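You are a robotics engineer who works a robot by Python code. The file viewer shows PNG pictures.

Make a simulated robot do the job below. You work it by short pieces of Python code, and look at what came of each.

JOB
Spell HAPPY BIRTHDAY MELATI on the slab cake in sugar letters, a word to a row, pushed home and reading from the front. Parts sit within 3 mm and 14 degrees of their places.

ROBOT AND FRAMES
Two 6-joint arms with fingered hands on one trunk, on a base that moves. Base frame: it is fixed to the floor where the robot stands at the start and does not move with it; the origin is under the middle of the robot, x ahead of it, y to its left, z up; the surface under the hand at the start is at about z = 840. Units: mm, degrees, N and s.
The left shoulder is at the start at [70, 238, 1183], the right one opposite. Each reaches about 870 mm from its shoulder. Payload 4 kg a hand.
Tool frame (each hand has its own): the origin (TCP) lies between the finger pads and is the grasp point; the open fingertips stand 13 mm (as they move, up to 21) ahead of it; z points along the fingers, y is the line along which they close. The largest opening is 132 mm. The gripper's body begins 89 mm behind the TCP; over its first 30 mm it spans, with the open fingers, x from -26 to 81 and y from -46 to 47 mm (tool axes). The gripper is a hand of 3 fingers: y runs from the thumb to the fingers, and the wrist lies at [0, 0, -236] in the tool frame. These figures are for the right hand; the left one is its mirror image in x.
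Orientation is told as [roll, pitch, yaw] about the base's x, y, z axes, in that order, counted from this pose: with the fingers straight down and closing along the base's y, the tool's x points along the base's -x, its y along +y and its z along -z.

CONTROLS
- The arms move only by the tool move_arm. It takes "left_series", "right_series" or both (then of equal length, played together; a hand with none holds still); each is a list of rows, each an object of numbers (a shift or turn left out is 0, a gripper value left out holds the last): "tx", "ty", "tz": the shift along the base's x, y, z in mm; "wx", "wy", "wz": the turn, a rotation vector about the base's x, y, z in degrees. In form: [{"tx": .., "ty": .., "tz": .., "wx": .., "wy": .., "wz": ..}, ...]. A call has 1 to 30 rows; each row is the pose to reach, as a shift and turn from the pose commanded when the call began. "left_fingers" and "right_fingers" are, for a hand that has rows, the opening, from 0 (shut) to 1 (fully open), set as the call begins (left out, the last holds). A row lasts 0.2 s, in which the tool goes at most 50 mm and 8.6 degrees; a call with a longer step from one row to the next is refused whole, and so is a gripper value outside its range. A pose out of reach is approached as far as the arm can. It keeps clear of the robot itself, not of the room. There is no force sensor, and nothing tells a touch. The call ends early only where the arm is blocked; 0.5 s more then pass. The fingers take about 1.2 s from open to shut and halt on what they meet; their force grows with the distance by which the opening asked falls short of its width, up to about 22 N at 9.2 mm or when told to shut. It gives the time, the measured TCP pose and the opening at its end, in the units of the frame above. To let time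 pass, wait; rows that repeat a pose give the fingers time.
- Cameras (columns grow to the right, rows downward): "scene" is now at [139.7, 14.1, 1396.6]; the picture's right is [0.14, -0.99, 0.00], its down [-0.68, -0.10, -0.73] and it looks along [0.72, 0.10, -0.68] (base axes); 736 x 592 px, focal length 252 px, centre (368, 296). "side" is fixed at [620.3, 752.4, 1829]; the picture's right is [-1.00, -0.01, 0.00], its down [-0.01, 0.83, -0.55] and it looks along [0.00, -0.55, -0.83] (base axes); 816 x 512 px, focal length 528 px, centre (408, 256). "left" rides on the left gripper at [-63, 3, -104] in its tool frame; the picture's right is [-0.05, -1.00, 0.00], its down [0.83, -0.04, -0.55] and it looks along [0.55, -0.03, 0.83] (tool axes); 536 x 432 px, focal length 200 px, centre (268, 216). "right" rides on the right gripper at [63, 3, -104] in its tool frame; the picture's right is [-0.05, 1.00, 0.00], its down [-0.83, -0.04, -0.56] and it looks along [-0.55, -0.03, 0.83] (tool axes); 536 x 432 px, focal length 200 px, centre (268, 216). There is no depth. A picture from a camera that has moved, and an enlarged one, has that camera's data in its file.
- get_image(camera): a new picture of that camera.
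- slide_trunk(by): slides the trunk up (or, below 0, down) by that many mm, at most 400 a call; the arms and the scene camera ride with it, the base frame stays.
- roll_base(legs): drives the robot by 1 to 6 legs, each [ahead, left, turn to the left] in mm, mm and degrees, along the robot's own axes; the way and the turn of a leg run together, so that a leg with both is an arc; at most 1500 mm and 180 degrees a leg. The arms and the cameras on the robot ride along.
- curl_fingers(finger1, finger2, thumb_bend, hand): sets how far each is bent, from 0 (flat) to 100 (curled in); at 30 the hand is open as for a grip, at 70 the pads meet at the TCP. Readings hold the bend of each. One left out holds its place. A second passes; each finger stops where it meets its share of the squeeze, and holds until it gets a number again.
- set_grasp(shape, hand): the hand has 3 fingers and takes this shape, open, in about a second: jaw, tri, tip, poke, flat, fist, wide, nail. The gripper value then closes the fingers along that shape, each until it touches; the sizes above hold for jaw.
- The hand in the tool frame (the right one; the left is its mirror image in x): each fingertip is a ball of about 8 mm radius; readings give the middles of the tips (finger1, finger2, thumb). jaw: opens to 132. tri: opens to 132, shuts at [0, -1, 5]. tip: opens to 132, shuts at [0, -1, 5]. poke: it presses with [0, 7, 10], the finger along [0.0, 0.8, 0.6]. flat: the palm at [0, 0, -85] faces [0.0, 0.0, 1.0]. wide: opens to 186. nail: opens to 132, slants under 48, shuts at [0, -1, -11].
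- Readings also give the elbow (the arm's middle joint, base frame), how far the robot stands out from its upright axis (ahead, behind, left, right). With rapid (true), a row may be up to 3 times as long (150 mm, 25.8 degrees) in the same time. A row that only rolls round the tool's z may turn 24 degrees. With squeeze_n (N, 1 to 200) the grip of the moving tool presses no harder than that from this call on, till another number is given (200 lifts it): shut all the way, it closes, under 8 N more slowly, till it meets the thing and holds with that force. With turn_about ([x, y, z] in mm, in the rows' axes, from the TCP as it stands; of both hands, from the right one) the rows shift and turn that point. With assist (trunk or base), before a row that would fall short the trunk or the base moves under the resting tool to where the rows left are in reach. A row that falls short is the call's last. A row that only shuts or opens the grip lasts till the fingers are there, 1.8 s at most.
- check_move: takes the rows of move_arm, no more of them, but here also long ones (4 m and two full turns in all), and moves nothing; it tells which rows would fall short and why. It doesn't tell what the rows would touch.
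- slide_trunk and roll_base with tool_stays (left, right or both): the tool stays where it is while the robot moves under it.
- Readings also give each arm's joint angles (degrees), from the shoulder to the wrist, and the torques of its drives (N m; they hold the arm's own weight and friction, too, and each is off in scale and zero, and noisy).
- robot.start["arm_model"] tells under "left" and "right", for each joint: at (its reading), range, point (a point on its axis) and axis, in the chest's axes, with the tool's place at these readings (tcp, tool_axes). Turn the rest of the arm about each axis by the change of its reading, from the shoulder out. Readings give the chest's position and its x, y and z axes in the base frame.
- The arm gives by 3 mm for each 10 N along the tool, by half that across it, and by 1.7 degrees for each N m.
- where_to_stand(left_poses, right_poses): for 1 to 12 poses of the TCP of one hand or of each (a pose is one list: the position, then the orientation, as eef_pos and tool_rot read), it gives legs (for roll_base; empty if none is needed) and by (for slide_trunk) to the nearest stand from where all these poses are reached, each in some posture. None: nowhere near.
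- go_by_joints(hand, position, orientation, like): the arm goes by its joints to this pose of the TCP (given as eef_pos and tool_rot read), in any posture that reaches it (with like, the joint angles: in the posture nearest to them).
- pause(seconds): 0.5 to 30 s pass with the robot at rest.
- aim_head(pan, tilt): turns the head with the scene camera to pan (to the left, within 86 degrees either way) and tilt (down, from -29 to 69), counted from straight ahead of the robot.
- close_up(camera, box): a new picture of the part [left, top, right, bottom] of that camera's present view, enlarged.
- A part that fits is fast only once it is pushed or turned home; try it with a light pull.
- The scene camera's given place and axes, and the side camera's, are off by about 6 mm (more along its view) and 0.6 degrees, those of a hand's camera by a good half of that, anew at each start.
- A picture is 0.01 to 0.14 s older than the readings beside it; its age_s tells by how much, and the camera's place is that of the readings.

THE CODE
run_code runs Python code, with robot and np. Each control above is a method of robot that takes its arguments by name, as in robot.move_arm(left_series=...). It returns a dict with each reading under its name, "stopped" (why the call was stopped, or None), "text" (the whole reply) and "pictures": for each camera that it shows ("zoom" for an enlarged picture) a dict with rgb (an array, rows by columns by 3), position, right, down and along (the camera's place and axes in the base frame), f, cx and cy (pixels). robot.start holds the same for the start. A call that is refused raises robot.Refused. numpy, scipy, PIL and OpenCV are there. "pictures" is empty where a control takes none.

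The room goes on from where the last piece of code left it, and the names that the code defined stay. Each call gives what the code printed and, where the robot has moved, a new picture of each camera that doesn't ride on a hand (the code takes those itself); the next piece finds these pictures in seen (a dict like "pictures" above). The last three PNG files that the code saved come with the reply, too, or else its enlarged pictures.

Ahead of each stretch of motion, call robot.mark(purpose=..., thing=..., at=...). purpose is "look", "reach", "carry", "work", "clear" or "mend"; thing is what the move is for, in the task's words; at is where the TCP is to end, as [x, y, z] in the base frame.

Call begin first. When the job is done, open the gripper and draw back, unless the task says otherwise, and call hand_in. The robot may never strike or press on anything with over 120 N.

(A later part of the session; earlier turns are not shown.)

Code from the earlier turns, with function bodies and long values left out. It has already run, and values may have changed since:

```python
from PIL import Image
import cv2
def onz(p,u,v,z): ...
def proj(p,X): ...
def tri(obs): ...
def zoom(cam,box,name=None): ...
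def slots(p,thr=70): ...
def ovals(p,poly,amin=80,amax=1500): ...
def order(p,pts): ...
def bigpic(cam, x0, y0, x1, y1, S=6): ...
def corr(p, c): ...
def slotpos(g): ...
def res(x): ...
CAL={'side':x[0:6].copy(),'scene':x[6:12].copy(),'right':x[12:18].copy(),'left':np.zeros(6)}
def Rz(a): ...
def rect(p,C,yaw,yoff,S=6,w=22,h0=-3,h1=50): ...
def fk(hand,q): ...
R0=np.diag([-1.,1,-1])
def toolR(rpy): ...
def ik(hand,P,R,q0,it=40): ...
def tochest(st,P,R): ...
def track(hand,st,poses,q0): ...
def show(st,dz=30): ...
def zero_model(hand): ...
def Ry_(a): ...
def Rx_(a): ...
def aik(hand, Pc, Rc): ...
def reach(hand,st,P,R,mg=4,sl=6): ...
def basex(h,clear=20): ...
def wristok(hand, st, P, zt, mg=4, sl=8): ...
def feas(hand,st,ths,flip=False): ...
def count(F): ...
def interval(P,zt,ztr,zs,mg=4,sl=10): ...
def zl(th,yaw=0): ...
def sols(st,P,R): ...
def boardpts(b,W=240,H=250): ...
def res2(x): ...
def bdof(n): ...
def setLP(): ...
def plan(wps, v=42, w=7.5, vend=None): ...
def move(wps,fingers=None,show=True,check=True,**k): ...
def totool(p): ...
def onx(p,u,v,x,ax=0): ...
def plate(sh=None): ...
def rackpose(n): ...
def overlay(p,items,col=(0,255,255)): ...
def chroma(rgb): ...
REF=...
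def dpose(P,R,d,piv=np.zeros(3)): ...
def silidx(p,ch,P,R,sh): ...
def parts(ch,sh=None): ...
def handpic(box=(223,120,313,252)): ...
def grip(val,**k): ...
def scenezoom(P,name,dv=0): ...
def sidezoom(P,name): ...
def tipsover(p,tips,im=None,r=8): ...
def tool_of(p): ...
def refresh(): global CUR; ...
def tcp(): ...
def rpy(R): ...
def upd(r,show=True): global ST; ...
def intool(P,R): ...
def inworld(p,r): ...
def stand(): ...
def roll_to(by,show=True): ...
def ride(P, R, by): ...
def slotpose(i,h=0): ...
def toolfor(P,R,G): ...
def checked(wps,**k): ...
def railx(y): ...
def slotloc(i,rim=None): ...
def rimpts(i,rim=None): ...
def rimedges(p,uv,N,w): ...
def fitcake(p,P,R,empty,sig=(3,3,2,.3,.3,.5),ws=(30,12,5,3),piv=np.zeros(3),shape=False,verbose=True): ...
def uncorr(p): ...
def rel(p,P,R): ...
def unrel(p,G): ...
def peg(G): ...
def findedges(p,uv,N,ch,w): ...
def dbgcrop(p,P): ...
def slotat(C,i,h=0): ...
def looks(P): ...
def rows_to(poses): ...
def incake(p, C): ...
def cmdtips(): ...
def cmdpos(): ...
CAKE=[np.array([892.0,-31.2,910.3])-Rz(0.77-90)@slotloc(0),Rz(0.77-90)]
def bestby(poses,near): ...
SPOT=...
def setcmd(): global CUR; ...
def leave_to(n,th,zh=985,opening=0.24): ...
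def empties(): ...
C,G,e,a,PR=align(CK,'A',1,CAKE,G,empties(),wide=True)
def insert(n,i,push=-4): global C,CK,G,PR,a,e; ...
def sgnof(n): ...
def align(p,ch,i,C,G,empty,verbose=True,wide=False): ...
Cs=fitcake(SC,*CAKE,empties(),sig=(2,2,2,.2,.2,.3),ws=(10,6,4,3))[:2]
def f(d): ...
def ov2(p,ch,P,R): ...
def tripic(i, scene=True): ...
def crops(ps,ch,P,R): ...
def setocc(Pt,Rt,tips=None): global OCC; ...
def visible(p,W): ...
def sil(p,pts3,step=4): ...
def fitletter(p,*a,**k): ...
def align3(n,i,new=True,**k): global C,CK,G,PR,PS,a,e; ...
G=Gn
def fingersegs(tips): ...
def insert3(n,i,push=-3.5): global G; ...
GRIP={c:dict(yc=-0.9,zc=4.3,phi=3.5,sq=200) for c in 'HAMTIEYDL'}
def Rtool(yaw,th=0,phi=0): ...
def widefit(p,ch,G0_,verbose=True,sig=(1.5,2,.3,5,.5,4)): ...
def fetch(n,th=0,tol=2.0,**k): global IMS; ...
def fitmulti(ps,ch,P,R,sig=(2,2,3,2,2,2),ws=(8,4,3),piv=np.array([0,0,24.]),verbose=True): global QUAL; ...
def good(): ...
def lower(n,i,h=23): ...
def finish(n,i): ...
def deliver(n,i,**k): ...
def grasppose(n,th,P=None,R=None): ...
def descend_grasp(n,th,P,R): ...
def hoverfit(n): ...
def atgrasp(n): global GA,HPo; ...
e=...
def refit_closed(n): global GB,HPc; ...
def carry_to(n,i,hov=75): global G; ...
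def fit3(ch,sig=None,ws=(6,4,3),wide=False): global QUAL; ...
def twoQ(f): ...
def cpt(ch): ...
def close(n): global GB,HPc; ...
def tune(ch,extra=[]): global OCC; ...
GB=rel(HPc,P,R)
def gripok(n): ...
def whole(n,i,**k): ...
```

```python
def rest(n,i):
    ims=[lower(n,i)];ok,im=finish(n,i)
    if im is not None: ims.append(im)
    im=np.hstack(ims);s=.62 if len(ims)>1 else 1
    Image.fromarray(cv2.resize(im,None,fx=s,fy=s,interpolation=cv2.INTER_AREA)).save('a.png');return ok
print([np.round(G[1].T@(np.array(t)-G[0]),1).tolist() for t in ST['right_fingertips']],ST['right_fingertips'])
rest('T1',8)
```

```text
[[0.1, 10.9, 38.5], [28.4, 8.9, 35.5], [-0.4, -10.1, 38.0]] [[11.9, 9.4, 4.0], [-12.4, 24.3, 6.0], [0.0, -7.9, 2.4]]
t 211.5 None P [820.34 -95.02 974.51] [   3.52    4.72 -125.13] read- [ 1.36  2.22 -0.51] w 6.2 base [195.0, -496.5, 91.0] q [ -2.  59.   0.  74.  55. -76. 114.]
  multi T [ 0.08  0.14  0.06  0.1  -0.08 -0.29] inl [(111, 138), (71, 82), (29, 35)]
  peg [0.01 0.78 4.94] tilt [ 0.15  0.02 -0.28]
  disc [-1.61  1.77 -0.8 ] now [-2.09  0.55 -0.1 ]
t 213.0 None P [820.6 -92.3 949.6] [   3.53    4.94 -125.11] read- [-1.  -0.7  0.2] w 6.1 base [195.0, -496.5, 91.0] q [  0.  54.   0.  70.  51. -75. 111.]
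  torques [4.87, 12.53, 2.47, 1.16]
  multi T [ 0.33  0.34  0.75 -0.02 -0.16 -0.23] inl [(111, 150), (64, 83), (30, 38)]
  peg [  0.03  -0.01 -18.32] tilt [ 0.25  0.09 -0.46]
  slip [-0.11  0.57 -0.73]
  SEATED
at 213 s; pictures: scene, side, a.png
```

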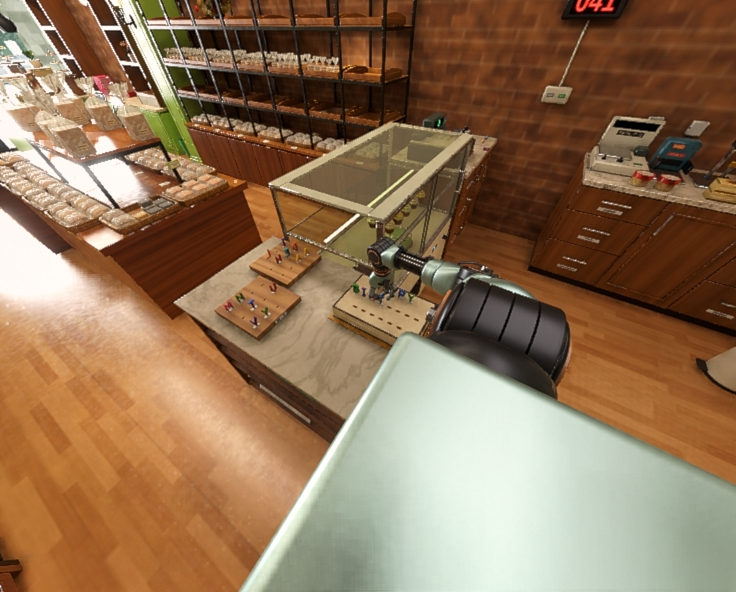

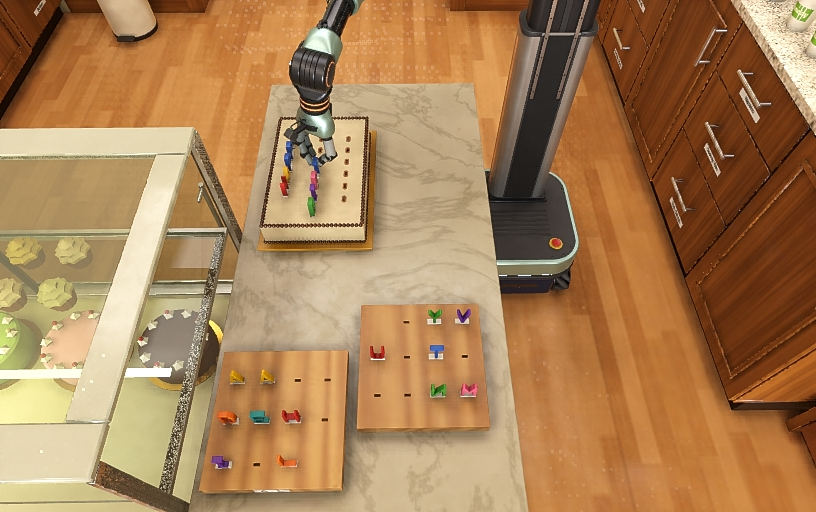

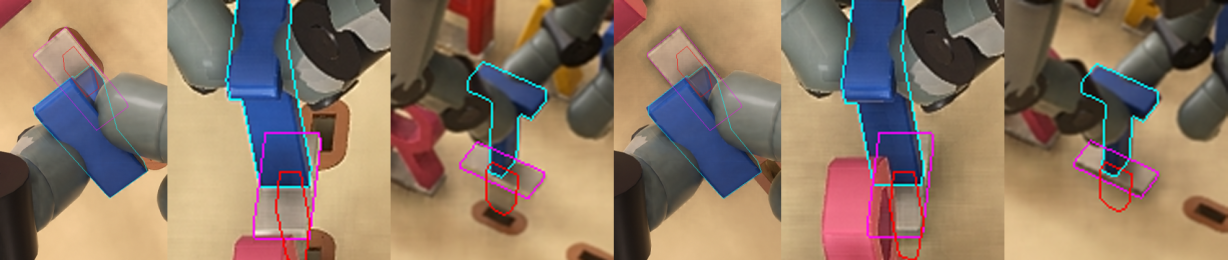

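```python
def deliver(n,i,**k):
    carry_to(n,i,**k)
    im=align3(n,i,wide=True)
    if good() and abs(a).max()<11 and abs(e[:2]).max()<16: return rest(n,i)
    Image.fromarray(im).save('a.png');return False
whole('H1',9,tol=1.8)
```

```text
stand (40.0, (20, 100))
  cmd-cam [-0.29 -0.57 -2.06]
t 217.6 None P [825.74 -71.25 984.51] [ 3.23 -0.29  1.52] read- [0.46 2.05 1.29] w 32.8 base [195.0, -496.5, 91.0] q [  7.  56.   0.  65.  58. -80. -21.]
t 221.4 None P [817.64 473.39 985.4 ] [ 3.21 -0.28  1.24] read- [-1.64 -0.29 -1.7 ] w 32.8 base [184.7, 47.3, 90.9] q [  7.  56.   0.  65.  57. -80. -21.]
  fit H [-0.29  0.42  0.05 -0.04 -0.03 -0.12  0.16] n 179 179 rms 0.39 plate 25 -0.5 near 18 1.3
  seen-map [ 0.29 -0.4   0.05]
  disc [ 0.39 -0.5  -0.26]
t 222.7 None P [819.14 469.09 896.75] [3.54 0.14 1.34] read- [-0.14  0.11 -0.25] w 32.8 base [184.7, 47.3, 90.9] q [ 15.  46.   0.  46.  49. -71. -32.]
  fit H [-1.03 -0.27 -0.01 -0.05  0.08 -0.19  0.86] n 288 291 rms 0.47 plate 38 0.4 near 28 -1.5
  spot off, letter axes [-0.43 -0.76  0.05] cmd-cam [0.58 1.58 0.23]
t 224.4 None P [819.03 469.18 897.  ] [3.55 0.1  1.32] read- [-0.13  0.02 -0.3 ] w 7.1 base [184.7, 47.3, 90.9] q [ 15.  46.   0.  46.  49. -71. -32.]
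  fit H [ 0.03 -0.   -0.01  0.    0.21  0.02  1.22] n 225 230 rms 0.50 plate 38 0.3 near 28 -1.5
  moved [-0.35  1.08 -0.03] [-1.53  0.49  5.18] inliers 231
  tips on letter [[11.9, -11.0, 23.0], [-12.2, -10.8, 23.6], [1.6, 9.8, 22.9]]
  stand (-520.0, (-590, -500))
  cmd-cam [0.58 1.2  0.22]
t 227.9 None P [ 814.02  435.27 1013.25] [ 1.78  0.65 85.93] read- [ 0.28  0.63 -0.75] w 7.0 base [184.7, 47.3, 90.9] q [  -3.   66.    0.   72.   69.  -81. -101.]
t 231.8 None P [ 826.66 -137.24 1012.72] [ 2.15  0.5  85.38] read- [-1.26  2.14  0.88] w 7.1 base [194.5, -525.4, 90.7] q [  -3.   66.    0.   72.   69.  -81. -101.]
  moved [ 0.7  -0.3   0.87] [ 0.96  0.93 -0.4 ] inl [(240, 283), (90, 96), (18, 27)]
  peg [ 9.04  0.49 57.52] tilt [ 0.9   1.17 -0.81]
t 233.0 None P [ 826.58 -127.52  960.86] [ 2.98  1.61 86.45] read- [ 0.92  1.22 -1.26] w 7.1 base [194.5, -525.4, 90.7] q [   8.   54.    0.   60.   57.  -82. -110.]
  multi H [ 0.17  0.02  0.03  0.16 -0.44 -0.09] inl [(216, 286), (77, 90), (18, 24)]
  peg [0.65 0.31 5.42] tilt [ 0.19 -0.26  0.11]
  disc [-0.38  1.72 -0.06] now [-0.49  1.57 -0.52]
t 234.6 None P [ 825.53 -127.49  936.36] [ 2.64  1.41 86.44] read- [ 0.27  1.09 -0.06] w 6.0 base [194.5, -525.4, 90.7] q [  10.   51.    0.   55.   53.  -80. -113.]
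  torques [5.22, 11.63, 2.86, 0.73]
  multi H [ 0.42  0.31 -0.46 -0.2   0.29  0.14] inl [(209, 279), (51, 88), (11, 21)]
  peg [  0.15   0.17 -19.5 ] tilt [0.27 0.12 0.23]
  slip [ 0.27 -0.28  0.45]
  SEATED
at 235 s; pictures: scene, side, a.png
```

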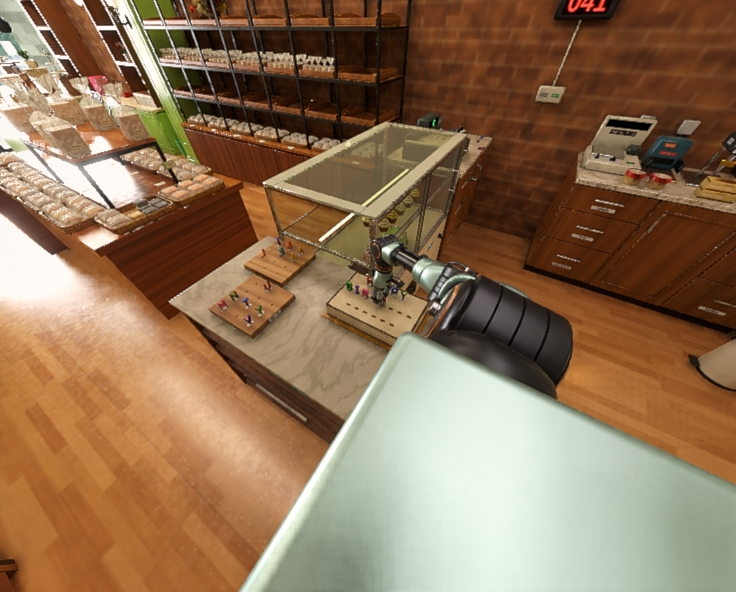

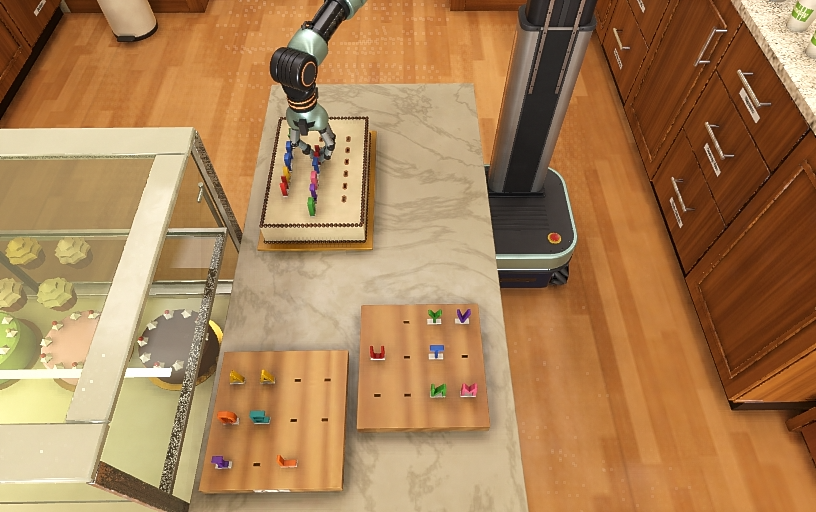

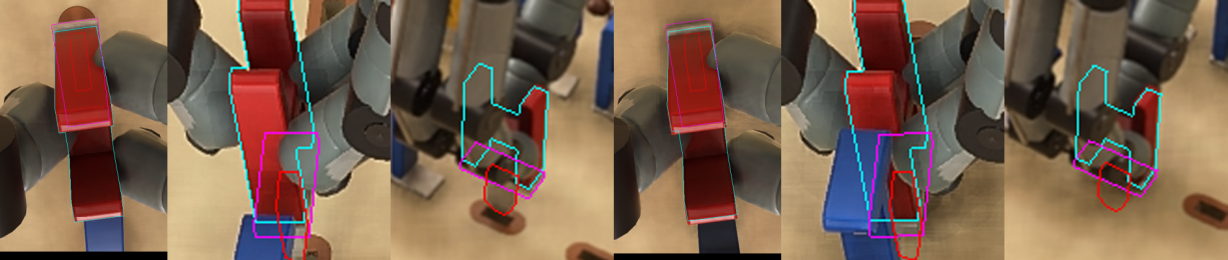

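```python
SPOT['D']=(-9.6,40.3);GRIP['D'].update(two=2,sq=200)
FF=np.array([0.4,0.3,0])
fetch('D',th=20,tol=1.5,zh=990,opening=0.29)
```

```text
stand (95.0, (75, 130))
  cmd-cam [ 0.5   2.34 -3.26]
t 238.4 None P [ 944.44 -153.54  989.43] [-11.08 -16.65  36.31] read- [0.36 0.64 1.17] w 38.7 base [194.5, -525.4, 90.7] q [ -2.  63.   0.  63.  47. -68. -52.]
t 242.5 None P [933.52 468.38 988.85] [-11.07 -16.66  36.5 ] read- [ 0.48  1.12 -0.25] w 38.7 base [186.3, 99.3, 90.8] q [ -2.  63.   0.  63.  47. -68. -52.]
  fit D [ 0.56 -0.07 -0.22 -0.1   0.25 -0.1   0.54] n 214 214 rms 0.53 plate 28 1.3 near 31 -0.2
  seen-map [-0.46  0.1  -0.22]
  disc [-0.14  0.77  0.4 ]
t 243.6 None P [935.33 468.1  910.68] [-11.54 -16.5   36.61] read- [-0.73  1.3  -0.88] w 38.7 base [186.3, 99.4, 90.8] q [ 11.  50.   0.  44.  34. -60. -62.]
  fit D [-0.49 -0.53  0.1  -0.17  0.03 -0.25  1.28] n 219 220 rms 0.41 plate 0 None near 37 -0.3
  spot off, letter axes [-0.13 -0.2   0.25] cmd-cam [-0.31  1.86  0.58]
t 244.9 None P [935.41 467.6  910.83] [-11.59 -16.52  36.57] read- [-0.71  1.4  -0.93] w 25.2 base [186.3, 99.4, 90.8] q [ 10.  50.   0.  44.  34. -60. -62.]
  fit D [ 0.    0.02  0.05 -0.01 -0.11 -0.    0.64] n 204 206 rms 0.39 plate 0 None near 35 -0.3
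  moved [-0.58  1.97  0.1 ] [-3.2  -0.36 -0.59] inliers 195
  tips on letter [[18.4, -12.5, 27.1], [-9.9, -10.8, 40.4], [-11.5, 11.6, 40.0]]
at 245 s; pictures: scene, side, a.png
```

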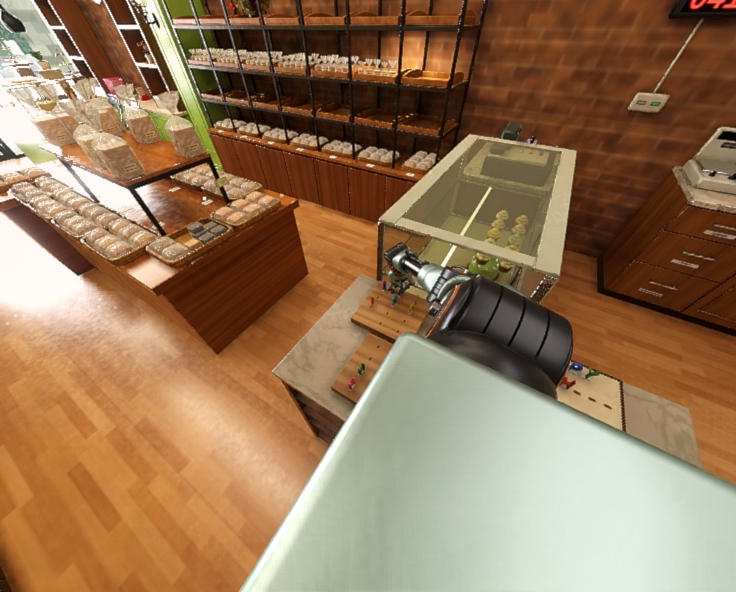

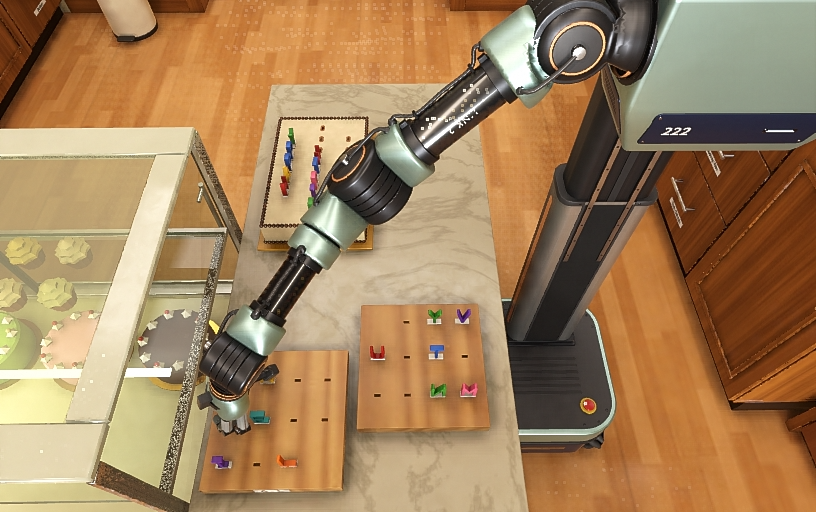

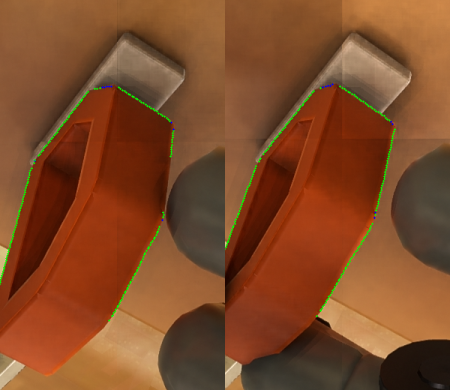

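```python
deliver('D',10)
```

```text
stand (-645.0, (-725, -625))
  cmd-cam [-0.44  2.25  0.57]
t 248.8 None P [ 816.97  579.42 1027.07] [-14.36 -15.03 127.82] read- [ 0.13 -0.42 -0.57] w 23.2 base [186.3, 99.4, 90.8] q [  -2.   64.    0.   75.   67.  -61. -140.]
t 253.0 None P [ 829.29 -155.32 1025.6 ] [-14.17 -14.84 127.74] read- [-0.29  1.92 -0.6 ] w 23.2 base [200.8, -641.1, 90.6] q [  -1.   64.    0.   75.   67.  -62. -140.]
  moved [ 1.19 -1.39  0.87] [2.33 2.56 0.69] inl [(186, 214), (79, 81), (20, 41)]
  peg [-9.18  1.13 55.84] tilt [2.04 2.43 0.87]
t 254.2 None P [ 831.14 -161.56  974.66] [-11.1  -14.31 126.36] read- [0.26 1.16 0.94] w 23.1 base [200.8, -641.3, 90.6] q [   5.   55.    0.   64.   62.  -63. -147.]
  multi D [ 0.34  0.16  0.25 -0.1   0.95 -0.23] inl [(173, 217), (56, 73), (22, 37)]
  peg [-0.9   0.17  4.81] tilt [-0.13  1.28 -0.09]
  disc [-1.35 -0.96  1.68] now [-1.06  0.56  0.44]
t 255.9 None P [ 829.46 -160.09  950.6 ] [-10.35 -13.11 126.16] read- [-0.46  0.49  0.5 ] w 23.0 base [200.8, -641.2, 90.6] q [   9.   51.    0.   59.   58.  -64. -150.]
  torques [6.34, 12.62, 2.96, 0.95]
  multi D [-0.06 -0.05  0.58  0.08 -0.28  0.  ] inl [(177, 218), (38, 71), (20, 38)]
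  peg [  0.51  -0.2  -18.47] tilt [ 0.11 -0.37 -0.06]
  slip [-0.03 -0.05 -0.64]
  SEATED
at 256 s; pictures: scene, side, a.png
```

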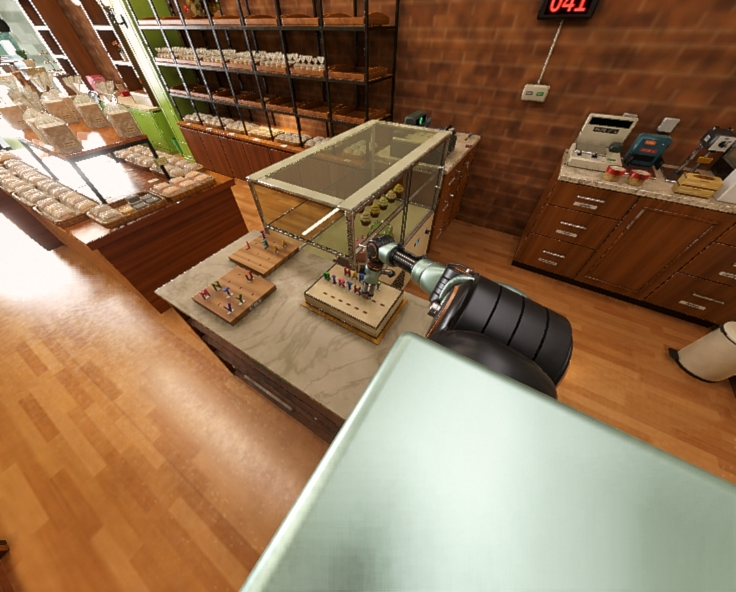

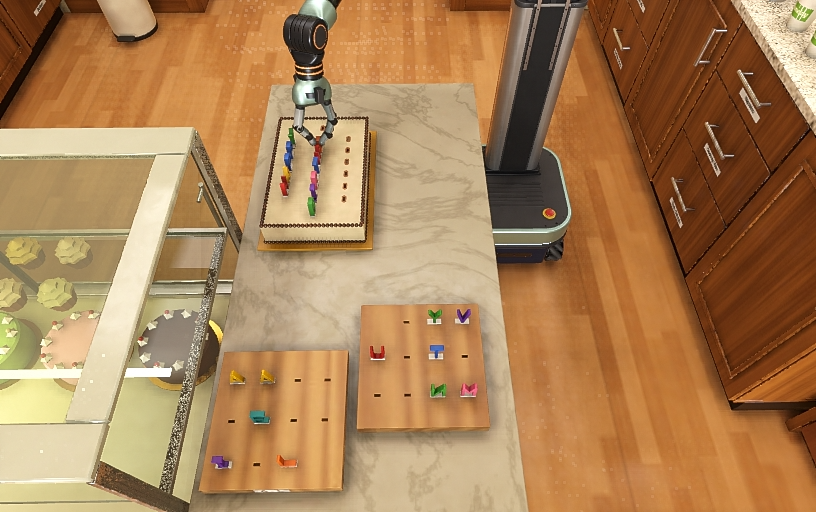

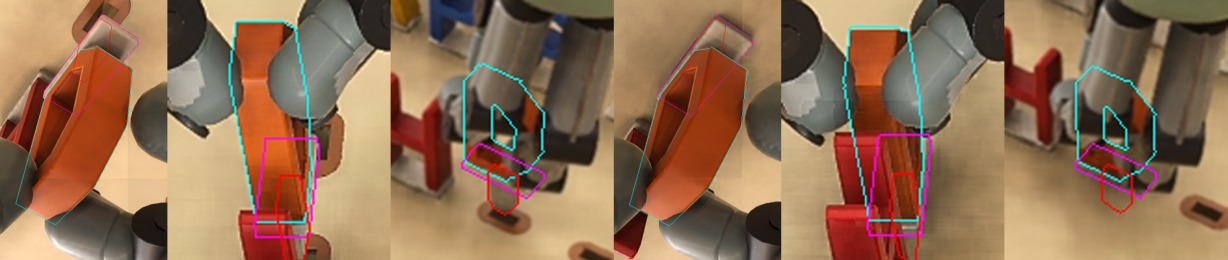

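```python
CSIDE=(Cs[0].copy(),Cs[1].copy())
def tripic(i,scene=True):
    p=handpic((130,0,450,250))
    try: C=fitcake(p,*CAKE,empties(),sig=(2,2,1,.15,.15,.2),piv=slotloc(i),ws=(24,12,5,3),verbose=len(empties())<7)[:2]
    except Exception as ex: print('  no rims in the hand picture');C=tuple(CAKE)
    ps=[incake(p,C)]
    s=corr(bigpic('side',245,105,380,235),CAL['side'])
    try: Cs=fitcake(s,*CSIDE,empties(),sig=(.3,.3,.05,.01,.01,.05),ws=(6,4,3),verbose=False)[:2]
    except Exception as ex: Cs=CSIDE
    ps.append(incake(s,Cs))
    if scene and len(empties())>1:
        sc=robot.get_image(camera='scene')['pictures']['scene'];u,v=proj(corr(sc,CAL['scene']),tcp()[0]).astype(int);s=corr(bigpic('scene',u-75,v-25,u+47,v+73),CAL['scene'])
        try: ps.append(incake(s,fitcake(s,*CAKE,empties(),sig=(3,3,3,.2,.2,.3),ws=(8,5,3),piv=slotloc(i),verbose=False)[:2]))
        except Exception as ex: print('  no scene')
    return p,C,ps
FF=np.array([0.8,0.3,0])
whole('A2',11,th=8,tol=1.9,opening=0.3)
```

```text
stand (0.0, (-20, 35))
  cmd-cam [ 0.49  0.16 -2.81]
t 261.5 None P [ 890.67 -249.28  985.49] [ 3.18 -7.91  1.01] read- [ 0.03 -0.42 -1.09] w 39.3 base [200.8, -641.2, 90.6] q [ -3.  63.   0.  66.  60. -71. -21.]
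t 265.4 None P [874.49 396.23 984.56] [ 3.19 -7.88  1.45] read- [-0.19 -0.23  0.14] w 39.3 base [189.7, 3.1, 91.3] q [ -3.  63.   0.  66.  60. -71. -21.]
  fit A [ 0.29  0.68 -0.04 -0.01  0.08 -0.01  0.44] n 160 160 rms 0.50 plate 25 0.1 near 19 2.3
  seen-map [-0.24 -0.68 -0.04]
  disc [0.1  1.73 0.04]
t 266.8 None P [875.35 396.5  890.07] [ 3.35 -8.04  1.44] read- [ 0.85  0.1  -2.57] w 39.3 base [189.7, 3.2, 91.3] q [ 11.  49.   0.  44.  47. -63. -34.]
  fit A [-2.1  -0.08  0.05 -0.1   0.   -0.03  1.8 ] n 245 279 rms 0.30 plate 40 -0.0 near 0 None
  spot off, letter axes [-1.66  0.39 -0.26] cmd-cam [ 1.54  1.34 -1.2 ]
t 268.5 None P [875.52 396.49 890.43] [ 3.35 -8.08  1.41] read- [ 0.78  0.11 -2.63] w 6.4 base [189.7, 3.2, 91.3] q [ 11.  49.   0.  44.  47. -63. -34.]
  fit A [ 0.03  0.04  0.03  0.06  0.01 -0.21  1.87] n 212 252 rms 0.30 plate 40 0.0 near 0 None
  moved [0.39 1.1  0.05] [-1.08 -0.01 -0.24] inliers 249
  tips on letter [[13.4, -12.9, 13.1], [-10.0, -11.6, 16.9], [1.0, 11.0, 15.1]]
  stand (-625.0, (-695, -605))
  cmd-cam [ 0.9   0.78 -1.18]
t 272.4 None P [ 814.13  421.36 1005.87] [ 2.46 -8.13 91.05] read- [-0.53  1.64 -0.37] w 5.9 base [189.7, 3.2, 91.3] q [  -6.   67.    0.   72.   74.  -70. -108.]
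t 276.1 None P [ 826.7  -206.44 1004.4 ] [ 2.49 -8.01 90.88] read- [-1.1   1.64 -0.4 ] w 5.9 base [199.3, -625.2, 91.0] q [  -6.   67.    0.   72.   74.  -70. -108.]
  moved [ 2.07 -0.42  0.34] [2.82 0.66 2.66] inl [(262, 282), (41, 88), (0, 10)]
  peg [ 2.7   0.87 56.17] tilt [2.58 0.64 2.28]
t 277.3 None P [ 825.24 -204.56  952.98] [ 5.01 -7.42 88.37] read- [ 0.46 -0.84  0.72] w 5.9 base [199.3, -625.4, 91.0] q [   4.   56.    0.   60.   66.  -72. -115.]
  multi A [ 0.28  0.01  0.39 -0.18  0.2   0.24] inl [(257, 282), (73, 82), (11, 15)]
  peg [ 1.73 -1.31  5.68] tilt [-0.09  0.26  0.22]
  disc [ 0.33 -0.37  1.22] now [1.06 1.97 0.24]
t 278.9 None P [ 827.61 -201.32  927.77] [ 4.95 -7.57 88.41] read- [ 0.19 -0.18  0.03] w 6.0 base [199.3, -625.3, 91.0] q [   8.   52.    0.   53.   62.  -71. -119.]
  torques [5.58, 13.35, 2.2, 0.86]
  multi A [ 0.38 -0.05  0.38  0.15  0.33 -0.36] inl [(226, 288), (43, 81), (12, 15)]
  peg [ -0.72   0.46 -19.4 ] tilt [ 0.13  0.66 -0.11]
  slip [ 0.24  0.03 -0.41]
  SEATED
at 279 s; pictures: scene, side, a.png
```

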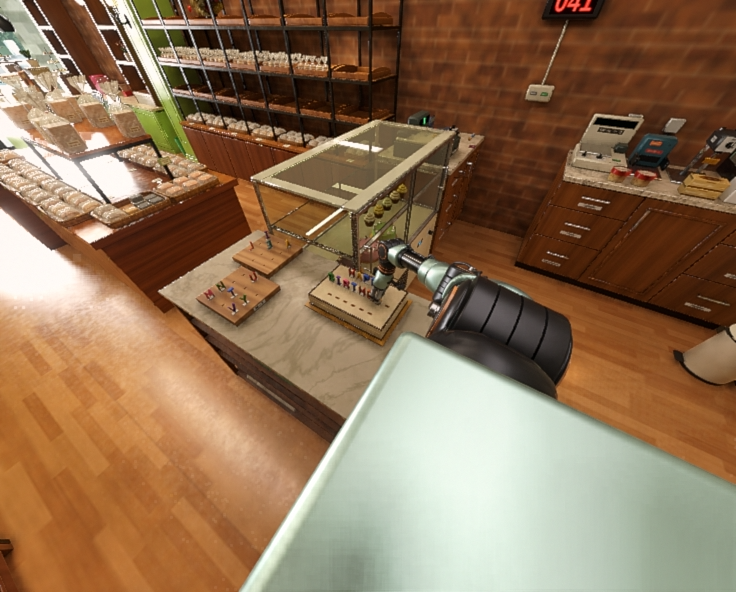

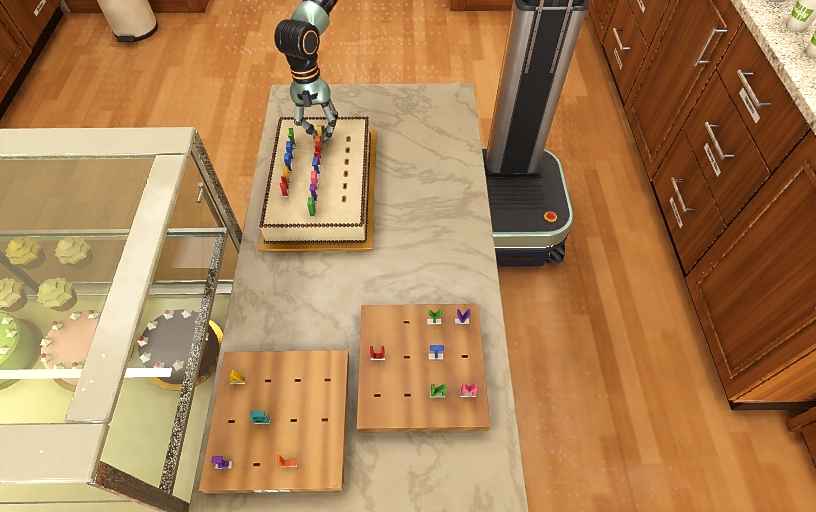

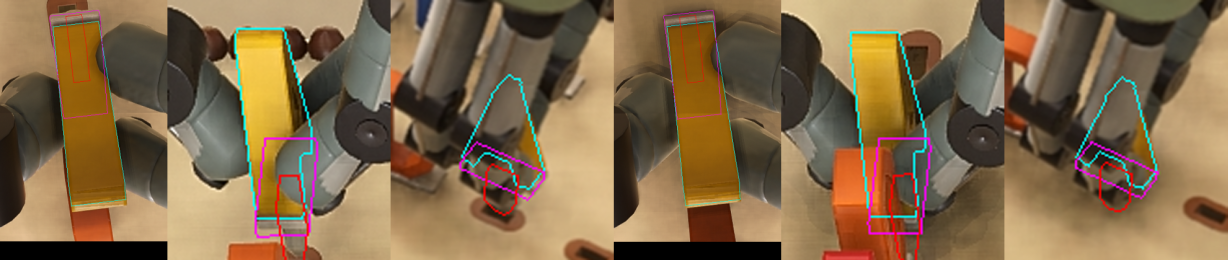

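```python
import inspect
_bp=bigpic
def bigpic(cam,x0,y0,x1,y1,S=6):
    if cam=='side' and (x0,y0)==(245,105): y0=80
    return _bp(cam,x0,y0,x1,y1,S)
FF=np.array([0.6,0.2,0])
whole('Y2',12,tol=1.9)
```

```text
stand (-305.0, (-325, -15))
  cmd-cam [ 0.03  0.52 -1.52]
t 285.0 None P [567.72 -54.35 984.17] [ -0.11   0.13 -32.68] read- [-0.22  0.35  0.63] w 32.1 base [199.3, -625.3, 91.0] q [ 30.  18.   0.  68.  16. -99.  27.]
t 287.9 None P [566.86 267.16 983.45] [ -0.18   0.15 -32.91] read- [-0.16  0.24 -0.35] w 32.1 base [196.1, -301.8, 90.7] q [ 30.  18.   0.  68.  16. -99.  27.]
  fit Y [-0.98 -0.11  0.05  0.14  0.19  0.07  0.25] n 161 165 rms 0.64 plate 25 -0.5 near 34 3.7
  seen-map [-1.06 -0.08  0.05]
  disc [-0.43 -1.75  1.3 ]
t 289.1 None P [566.71 267.58 897.82] [  0.18  -0.03 -32.41] read- [-1.11 -0.68  0.58] w 32.1 base [196.1, -301.7, 90.7] q [ 31.  15.   0.  51.  13. -83.  24.]
  fit Y [ 1.02 -0.29  0.1   0.27  0.21 -0.06  0.92] n 212 241 rms 0.55 plate 38 -0.1 near 38 0.1
  spot off, letter axes [ 0.38 -0.14  0.09] cmd-cam [-1.32 -0.62  0.02]
t 290.4 None P [567.03 267.72 897.72] [  0.22  -0.03 -32.44] read- [-1.13 -0.72  0.68] w 6.1 base [196.1, -301.7, 90.7] q [ 32.  15.   0.  51.  13. -83.  24.]
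  fit Y [-0.    0.02  0.03  0.09 -0.02  0.09  1.1 ] n 141 179 rms 0.42 plate 37 0.0 near 35 0.0
  moved [ 0.39 -1.58  0.06] [3.16 0.26 3.61] inliers 160
  tips on letter [[-0.2, 11.6, 24.1], [28.2, 10.0, 23.4], [-1.5, -9.9, 23.7]]
  stand (-640.0, (-705, -620))
  cmd-cam [-1.82 -0.21  0.28]
t 294.7 None P [ 821.51   94.6  1014.48] [  -2.49   -2.26 -126.3 ] read- [ 0.39 -1.   -0.58] w 6.1 base [196.1, -301.7, 90.7] q [ -0.  64.   0.  70.  69. -83. 109.]
t 297.5 None P [ 827.7  -246.15 1014.98] [  -2.5    -2.08 -126.04] read- [-1.4   0.15 -0.98] w 6.1 base [198.7, -639.3, 91.1] q [ -1.  64.   0.  70.  69. -82. 109.]
  moved [0.47 1.56 1.51] [-8.   -0.62 -0.63] inl [(134, 202), (49, 77), (35, 41)]
  peg [ 0.88 -3.28 59.68] tilt [-7.93 -0.37 -0.41]
t 298.8 None P [ 824.88 -245.54  959.95] [   3.74    3.03 -125.53] read- [-0.98  1.84 -0.15] w 6.1 base [198.7, -639.3, 91.1] q [ -2.  57.   0.  72.  54. -77. 112.]
  multi Y [ 0.22  0.04 -0.02 -0.21 -0.49 -0.02] inl [(171, 219), (66, 78), (27, 43)]
  peg [0.27 0.59 5.03] tilt [-0.06 -0.42  0.12]
  disc [-2.54  1.29 -0.88] now [-3.12  0.36 -0.86]
t 300.4 None P [ 822.91 -244.14  934.54] [   3.74    3.04 -125.5 ] read- [-0.81  0.34  0.76] w 6.0 base [198.7, -639.3, 91.1] q [  1.  53.   0.  68.  50. -76. 110.]
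  torques [4.78, 13.06, 2.41, 1.31]
  cake [ 0.08 -1.34 -0.37 -0.02 -0.01  0.  ] sd [0.22 0.3  0.46 0.14 0.14 0.18] [(18, 56)] rms 0.32
  multi Y [ 0.22  0.3   0.95  0.82  0.56 -0.36] inl [(171, 226), (25, 76), (30, 42)]
  peg [ -0.34  -0.12 -19.  ] tilt [ 0.76  0.16 -0.25]
  slip [ 0.47  0.57 -0.89]
  SEATED
at 300 s; pictures: scene, side, a.png
```

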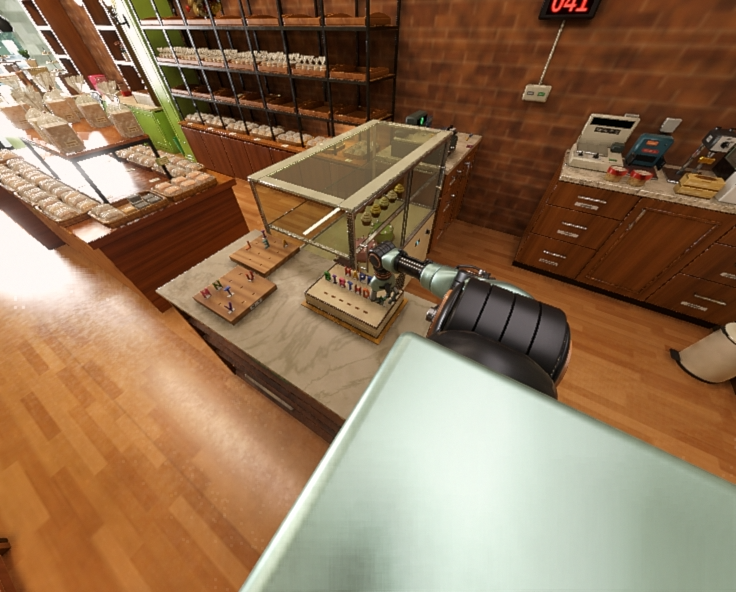

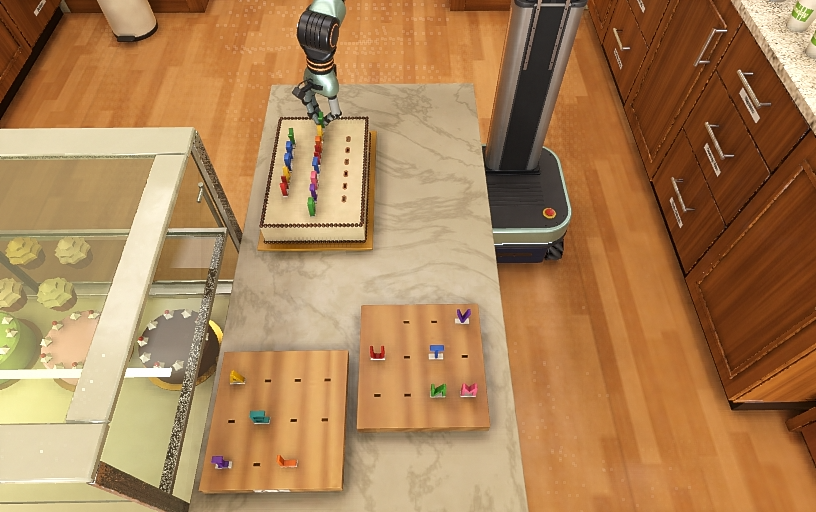

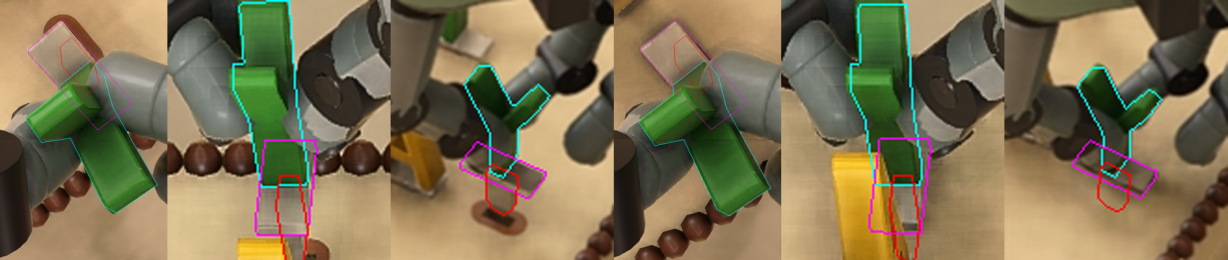

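```python
def twoQ(f):
    n=np.array([12. if f==1 else -12.,17.6,0.8 if f==1 else 0.3]);n/=np.linalg.norm(n);z=np.array([0,0,1.]);z=z-n*(z@n);z/=np.linalg.norm(z);x=np.cross(n,z)
    return R0@np.array([x,n,z])
FF=np.array([1.0,0.2,0])
whole('M',13,tol=1.9)
```

```text
stand (-180.0, (-200, 200))
  cmd-cam [-0.67  0.07 -1.69]
t 305.3 None P [508.15 -41.58 985.76] [3.3  0.22 0.95] read- [ 0.25 -0.12  0.44] w 31.8 base [198.7, -639.3, 91.1] q [ 32.  10.   0.  67.  10. -96.  -4.]
t 308.1 None P [498.24 427.52 985.85] [3.1  0.22 1.19] read- [ 0.16 -1.82 -1.85] w 31.8 base [193.9, -172.5, 91.5] q [ 32.  10.   0.  68.  10. -97.  -4.]
  fit M [ 1.28  0.47  0.13 -0.11  0.14  0.11  0.2 ] n 175 176 rms 0.55 plate 25 -1.2 near 17 0.7
  seen-map [1.22 0.45 0.13]
  disc [ 0.96 -2.54  0.03]
t 309.6 None P [502.41 418.82 896.8 ] [3.67 0.11 1.24] read- [-0.21 -0.52 -0.9 ] w 31.8 base [193.8, -172.8, 91.5] q [ 32.  10.   0.  52.   9. -80.  -6.]
  fit M [ 1.2   0.18 -0.01  0.17 -0.08 -0.27  1.21] n 257 293 rms 0.49 plate 39 0.5 near 29 -1.2
  spot off, letter axes [-0.27  0.99 -0.35] cmd-cam [ 0.37  0.79 -1.28]
t 311.1 None P [502.65 418.44 896.52] [3.7  0.09 1.21] read- [-0.25 -0.54 -0.82] w 5.9 base [193.8, -172.8, 91.5] q [ 32.  10.   0.  52.   9. -80.  -6.]
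  fit M [-0.02 -0.   -0.02  0.   -0.09 -0.01  1.26] n 192 222 rms 0.49 plate 39 0.5 near 29 -1.4
  moved [-0.08 -1.2   0.05] [ 2.93 -0.08  3.84] inliers 201
  tips on letter [[-11.1, 12.6, 22.0], [13.1, 12.3, 21.6], [-0.2, -9.6, 22.6]]
  stand (-420.0, (-540, -400))
  cmd-cam [ 0.39  0.75 -1.09]
t 315.2 None P [ 757.17  230.72 1011.6 ] [  0.42   0.35 -92.77] read- [-0.57  0.78 -0.2 ] w 6.7 base [193.8, -172.8, 91.5] q [ -7.  64.   0.  86.  64. -81.  91.]
t 317.6 None P [ 757.75  -11.64 1013.42] [  0.38   0.33 -92.34] read- [-0.15 -0.46 -1.52] w 6.7 base [193.2, -420.6, 92.0] q [ -7.  64.   0.  86.  64. -81.  90.]
  cake [-0.08 -2.64  0.23  0.   -0.05 -0.01] sd [0.15 0.05 0.44 0.15 0.13 0.04] [(13, 50), (16, 36)] rms 0.29
  moved [-0.94  0.63  1.4 ] [-2.97 -0.26 -0.23] inl [(273, 307), (83, 108), (31, 45)]
  peg [-3.52 -1.98 59.76] tilt [-3.15 -0.07  0.17]
t 318.9 None P [758.09 -14.26 958.31] [  3.44   0.45 -92.28] read- [-0.59 -0.34 -1.31] w 6.7 base [193.2, -420.3, 92.0] q [ -5.  55.   0.  82.  52. -80.  88.]
  cake [ 0.49 -1.65  0.13  0.   -0.01  0.01] sd [0.18 0.09 0.48 0.15 0.14 0.08] [(13, 16), (15, 26)] rms 0.54
  multi M [-0.11  0.01  0.13  0.01 -0.02  0.04] inl [(276, 308), (76, 102), (33, 40)]
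  peg [-1.59 -0.33  4.8 ] tilt [-0.08 -0.18  0.22]
  disc [-2.94  1.18 -0.98] now [-2.38 -0.84 -0.51]
t 320.4 None P [758.89 -15.61 934.4 ] [  4.02   0.78 -92.72] read- [-0.79 -1.09 -0.6 ] w 6.7 base [193.2, -420.4, 92.0] q [ -4.  51.   0.  79.  48. -78.  86.]
  torques [3.67, 10.41, 2.14, 1.13]
  no rims in the hand picture
  multi M [ 0.13  0.04  0.52 -0.16 -0.1  -0.07] inl [(272, 310), (11, 101), (15, 39)]
  peg [  0.25  -0.82 -18.46] tilt [ 0.36 -0.   -0.29]
  slip [-0.17  0.02 -0.52]
  SEATED
at 320 s; pictures: scene, side, a.png
```

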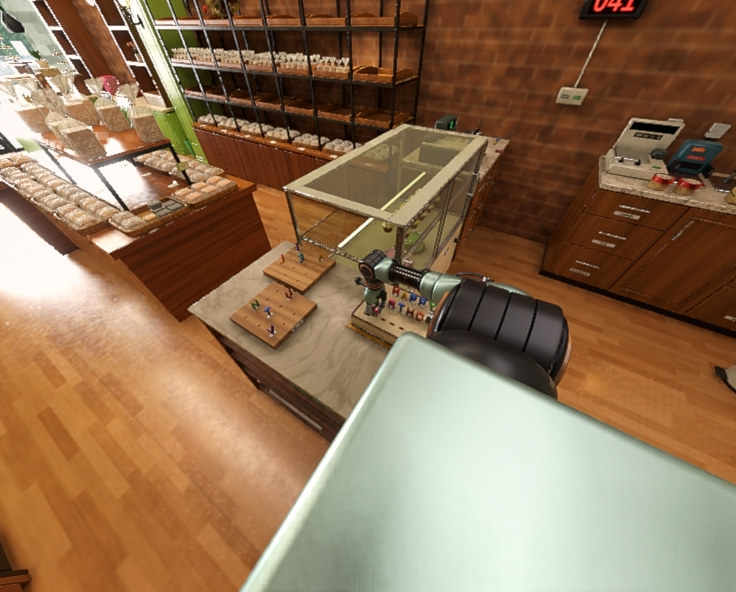

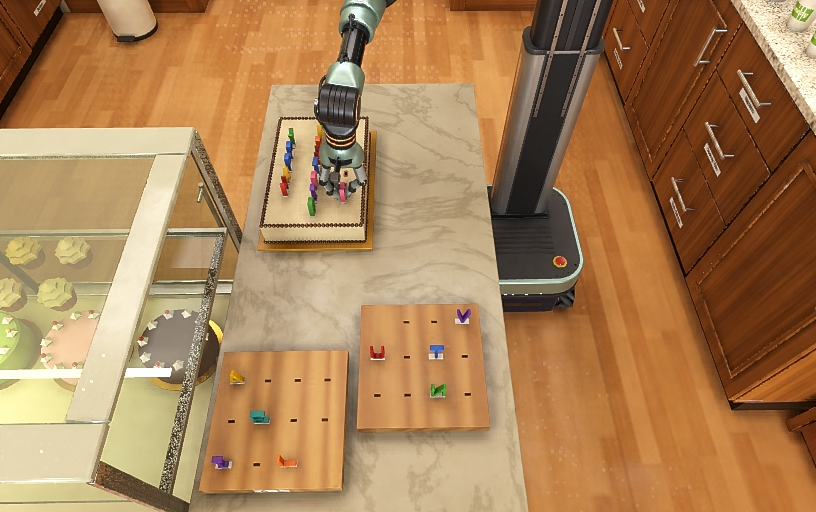

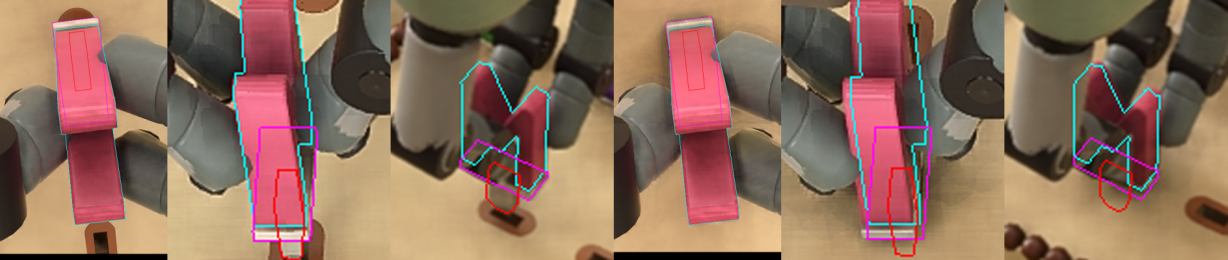

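```python
SPOT['E']=(-9.4,23.6);GRIP['E'].update(two=2,sq=200)
FF=np.array([0.5,0.2,0])
whole('E',14,th=8,tol=1.6,opening=0.27)
```

```text
stand (80.0, (60, 120))
  cmd-cam [-1.33 -0.75 -3.11]
t 326.3 None P [882.31 -26.43 985.67] [-4.43 -7.02 36.54] read- [ 0.09  1.43 -3.17] w 36.0 base [193.2, -420.4, 92.0] q [  1.  61.   0.  64.  56. -75. -56.]
t 330.0 None P [879.52 468.52 983.75] [-4.38 -7.01 36.09] read- [1.28 1.48 0.35] w 36.0 base [187.3, 84.2, 91.0] q [  0.  61.   0.  64.  56. -75. -56.]
  fit E [ 0.58  0.28 -0.02 -0.08  0.03 -0.02  0.21] n 195 212 rms 0.50 plate 25 0.4 near 33 -1.9
  seen-map [-0.56 -0.26 -0.02]
  disc [-0.66 -0.57  1.29]
t 331.4 None P [879.3  467.84 896.55] [-3.81 -7.01 35.81] read- [ 0.7  -0.54 -0.35] w 35.9 base [187.4, 84.2, 91.0] q [ 12.  49.   0.  44.  44. -66. -67.]
  fit E [-0.27 -1.04  0.09  0.19  0.3   0.12  1.09] n 242 342 rms 0.64 plate 36 -0.0 near 36 -0.4
  spot off, letter axes [-0.14 -1.17 -0.11] cmd-cam [-0.07 -0.22 -0.91]
t 333.2 None P [878.82 466.94 896.87] [-3.84 -7.09 35.87] read- [-0.32  1.16 -0.57] w 22.3 base [187.4, 84.2, 91.0] q [ 12.  49.   0.  44.  44. -66. -67.]
  fit E [-0.02 -0.02 -0.07  0.02 -0.02 -0.01 -3.93] n 236 292 rms 0.70 plate 38 0.0 near 41 -1.4
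  moved [-0.05  0.3  -0.16] [-2.04  1.75 -1.3 ] inliers 219
  tips on letter [[20.4, -9.6, 18.2], [-10.0, -9.6, 24.9], [-10.9, 12.8, 23.3]]
  stand (-475.0, (-595, -455))
  cmd-cam [-0.18  0.57 -1.61]
t 337.0 None P [ 755.67  506.74 1012.76] [ -3.99  -4.3  126.4 ] read- [-0.07  1.46 -0.36] w 22.2 base [187.3, 84.2, 91.0] q [  -7.   64.    0.   86.   64.  -76. -128.]
t 340.9 None P [ 766.33  -47.42 1013.59] [ -3.97  -4.41 126.22] read- [-1.23  1.12 -0.09] w 22.2 base [198.8, -474.7, 91.2] q [  -7.   64.    0.   86.   64.  -76. -128.]
  cake [ 0.1   0.61  0.48  0.02 -0.04 -0.08] sd [0.03 0.05 0.16 0.15 0.12 0.03] [(14, 56), (15, 56), (16, 56), (17, 32)] rms 0.23
  moved [1.2  1.06 1.88] [-0.75 -3.57  0.04] inl [(268, 318), (92, 94), (11, 23)]
  peg [ 3.35  1.4  60.31] tilt [-1.01 -3.52 -0.14]
t 342.1 None P [763.76 -45.18 958.57] [ -6.9   -6.5  126.53] read- [-1.96  0.48  0.13] w 22.2 base [198.9, -474.7, 91.2] q [  -7.   56.    0.   82.   57.  -69. -131.]
  cake [-0.34 -0.13  0.77  0.02 -0.05 -0.08] sd [0.02 0.04 0.12 0.15 0.12 0.04] [(14, 38), (15, 56), (16, 56)] rms 0.23
  multi E [ 0.    0.02 -0.01  0.04  0.03 -0.05] inl [(250, 318), (73, 89), (13, 29)]
  peg [-1.07  0.48  4.53] tilt [ 0.19 -0.09 -0.16]
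  disc [-0.71  0.91 -0.43] now [-0.66  0.07  0.21]
t 343.7 None P [762.52 -48.27 933.69] [ -6.96  -7.04 127.19] read- [-0.42  1.57  1.41] w 22.1 base [198.8, -474.7, 91.2] q [  -6.   53.    0.   78.   54.  -67. -135.]
  torques [3.6, 11.85, 2.34, 0.94]
  cake [ 1.06 -0.8   0.11  0.   -0.02  0.01] sd [0.02 0.07 0.16 0.15 0.13 0.06] [(15, 56), (16, 56)] rms 0.20
  multi E [-0.04 -0.08  0.69  0.26 -1.21  0.  ] inl [(213, 322), (50, 87), (11, 32)]
  peg [  1.11  -0.16 -18.83] tilt [ 0.2  -0.85  0.4 ]
  slip [ 0.28  0.13 -0.96]
  SEATED
at 344 s; pictures: scene, side, a.png
```

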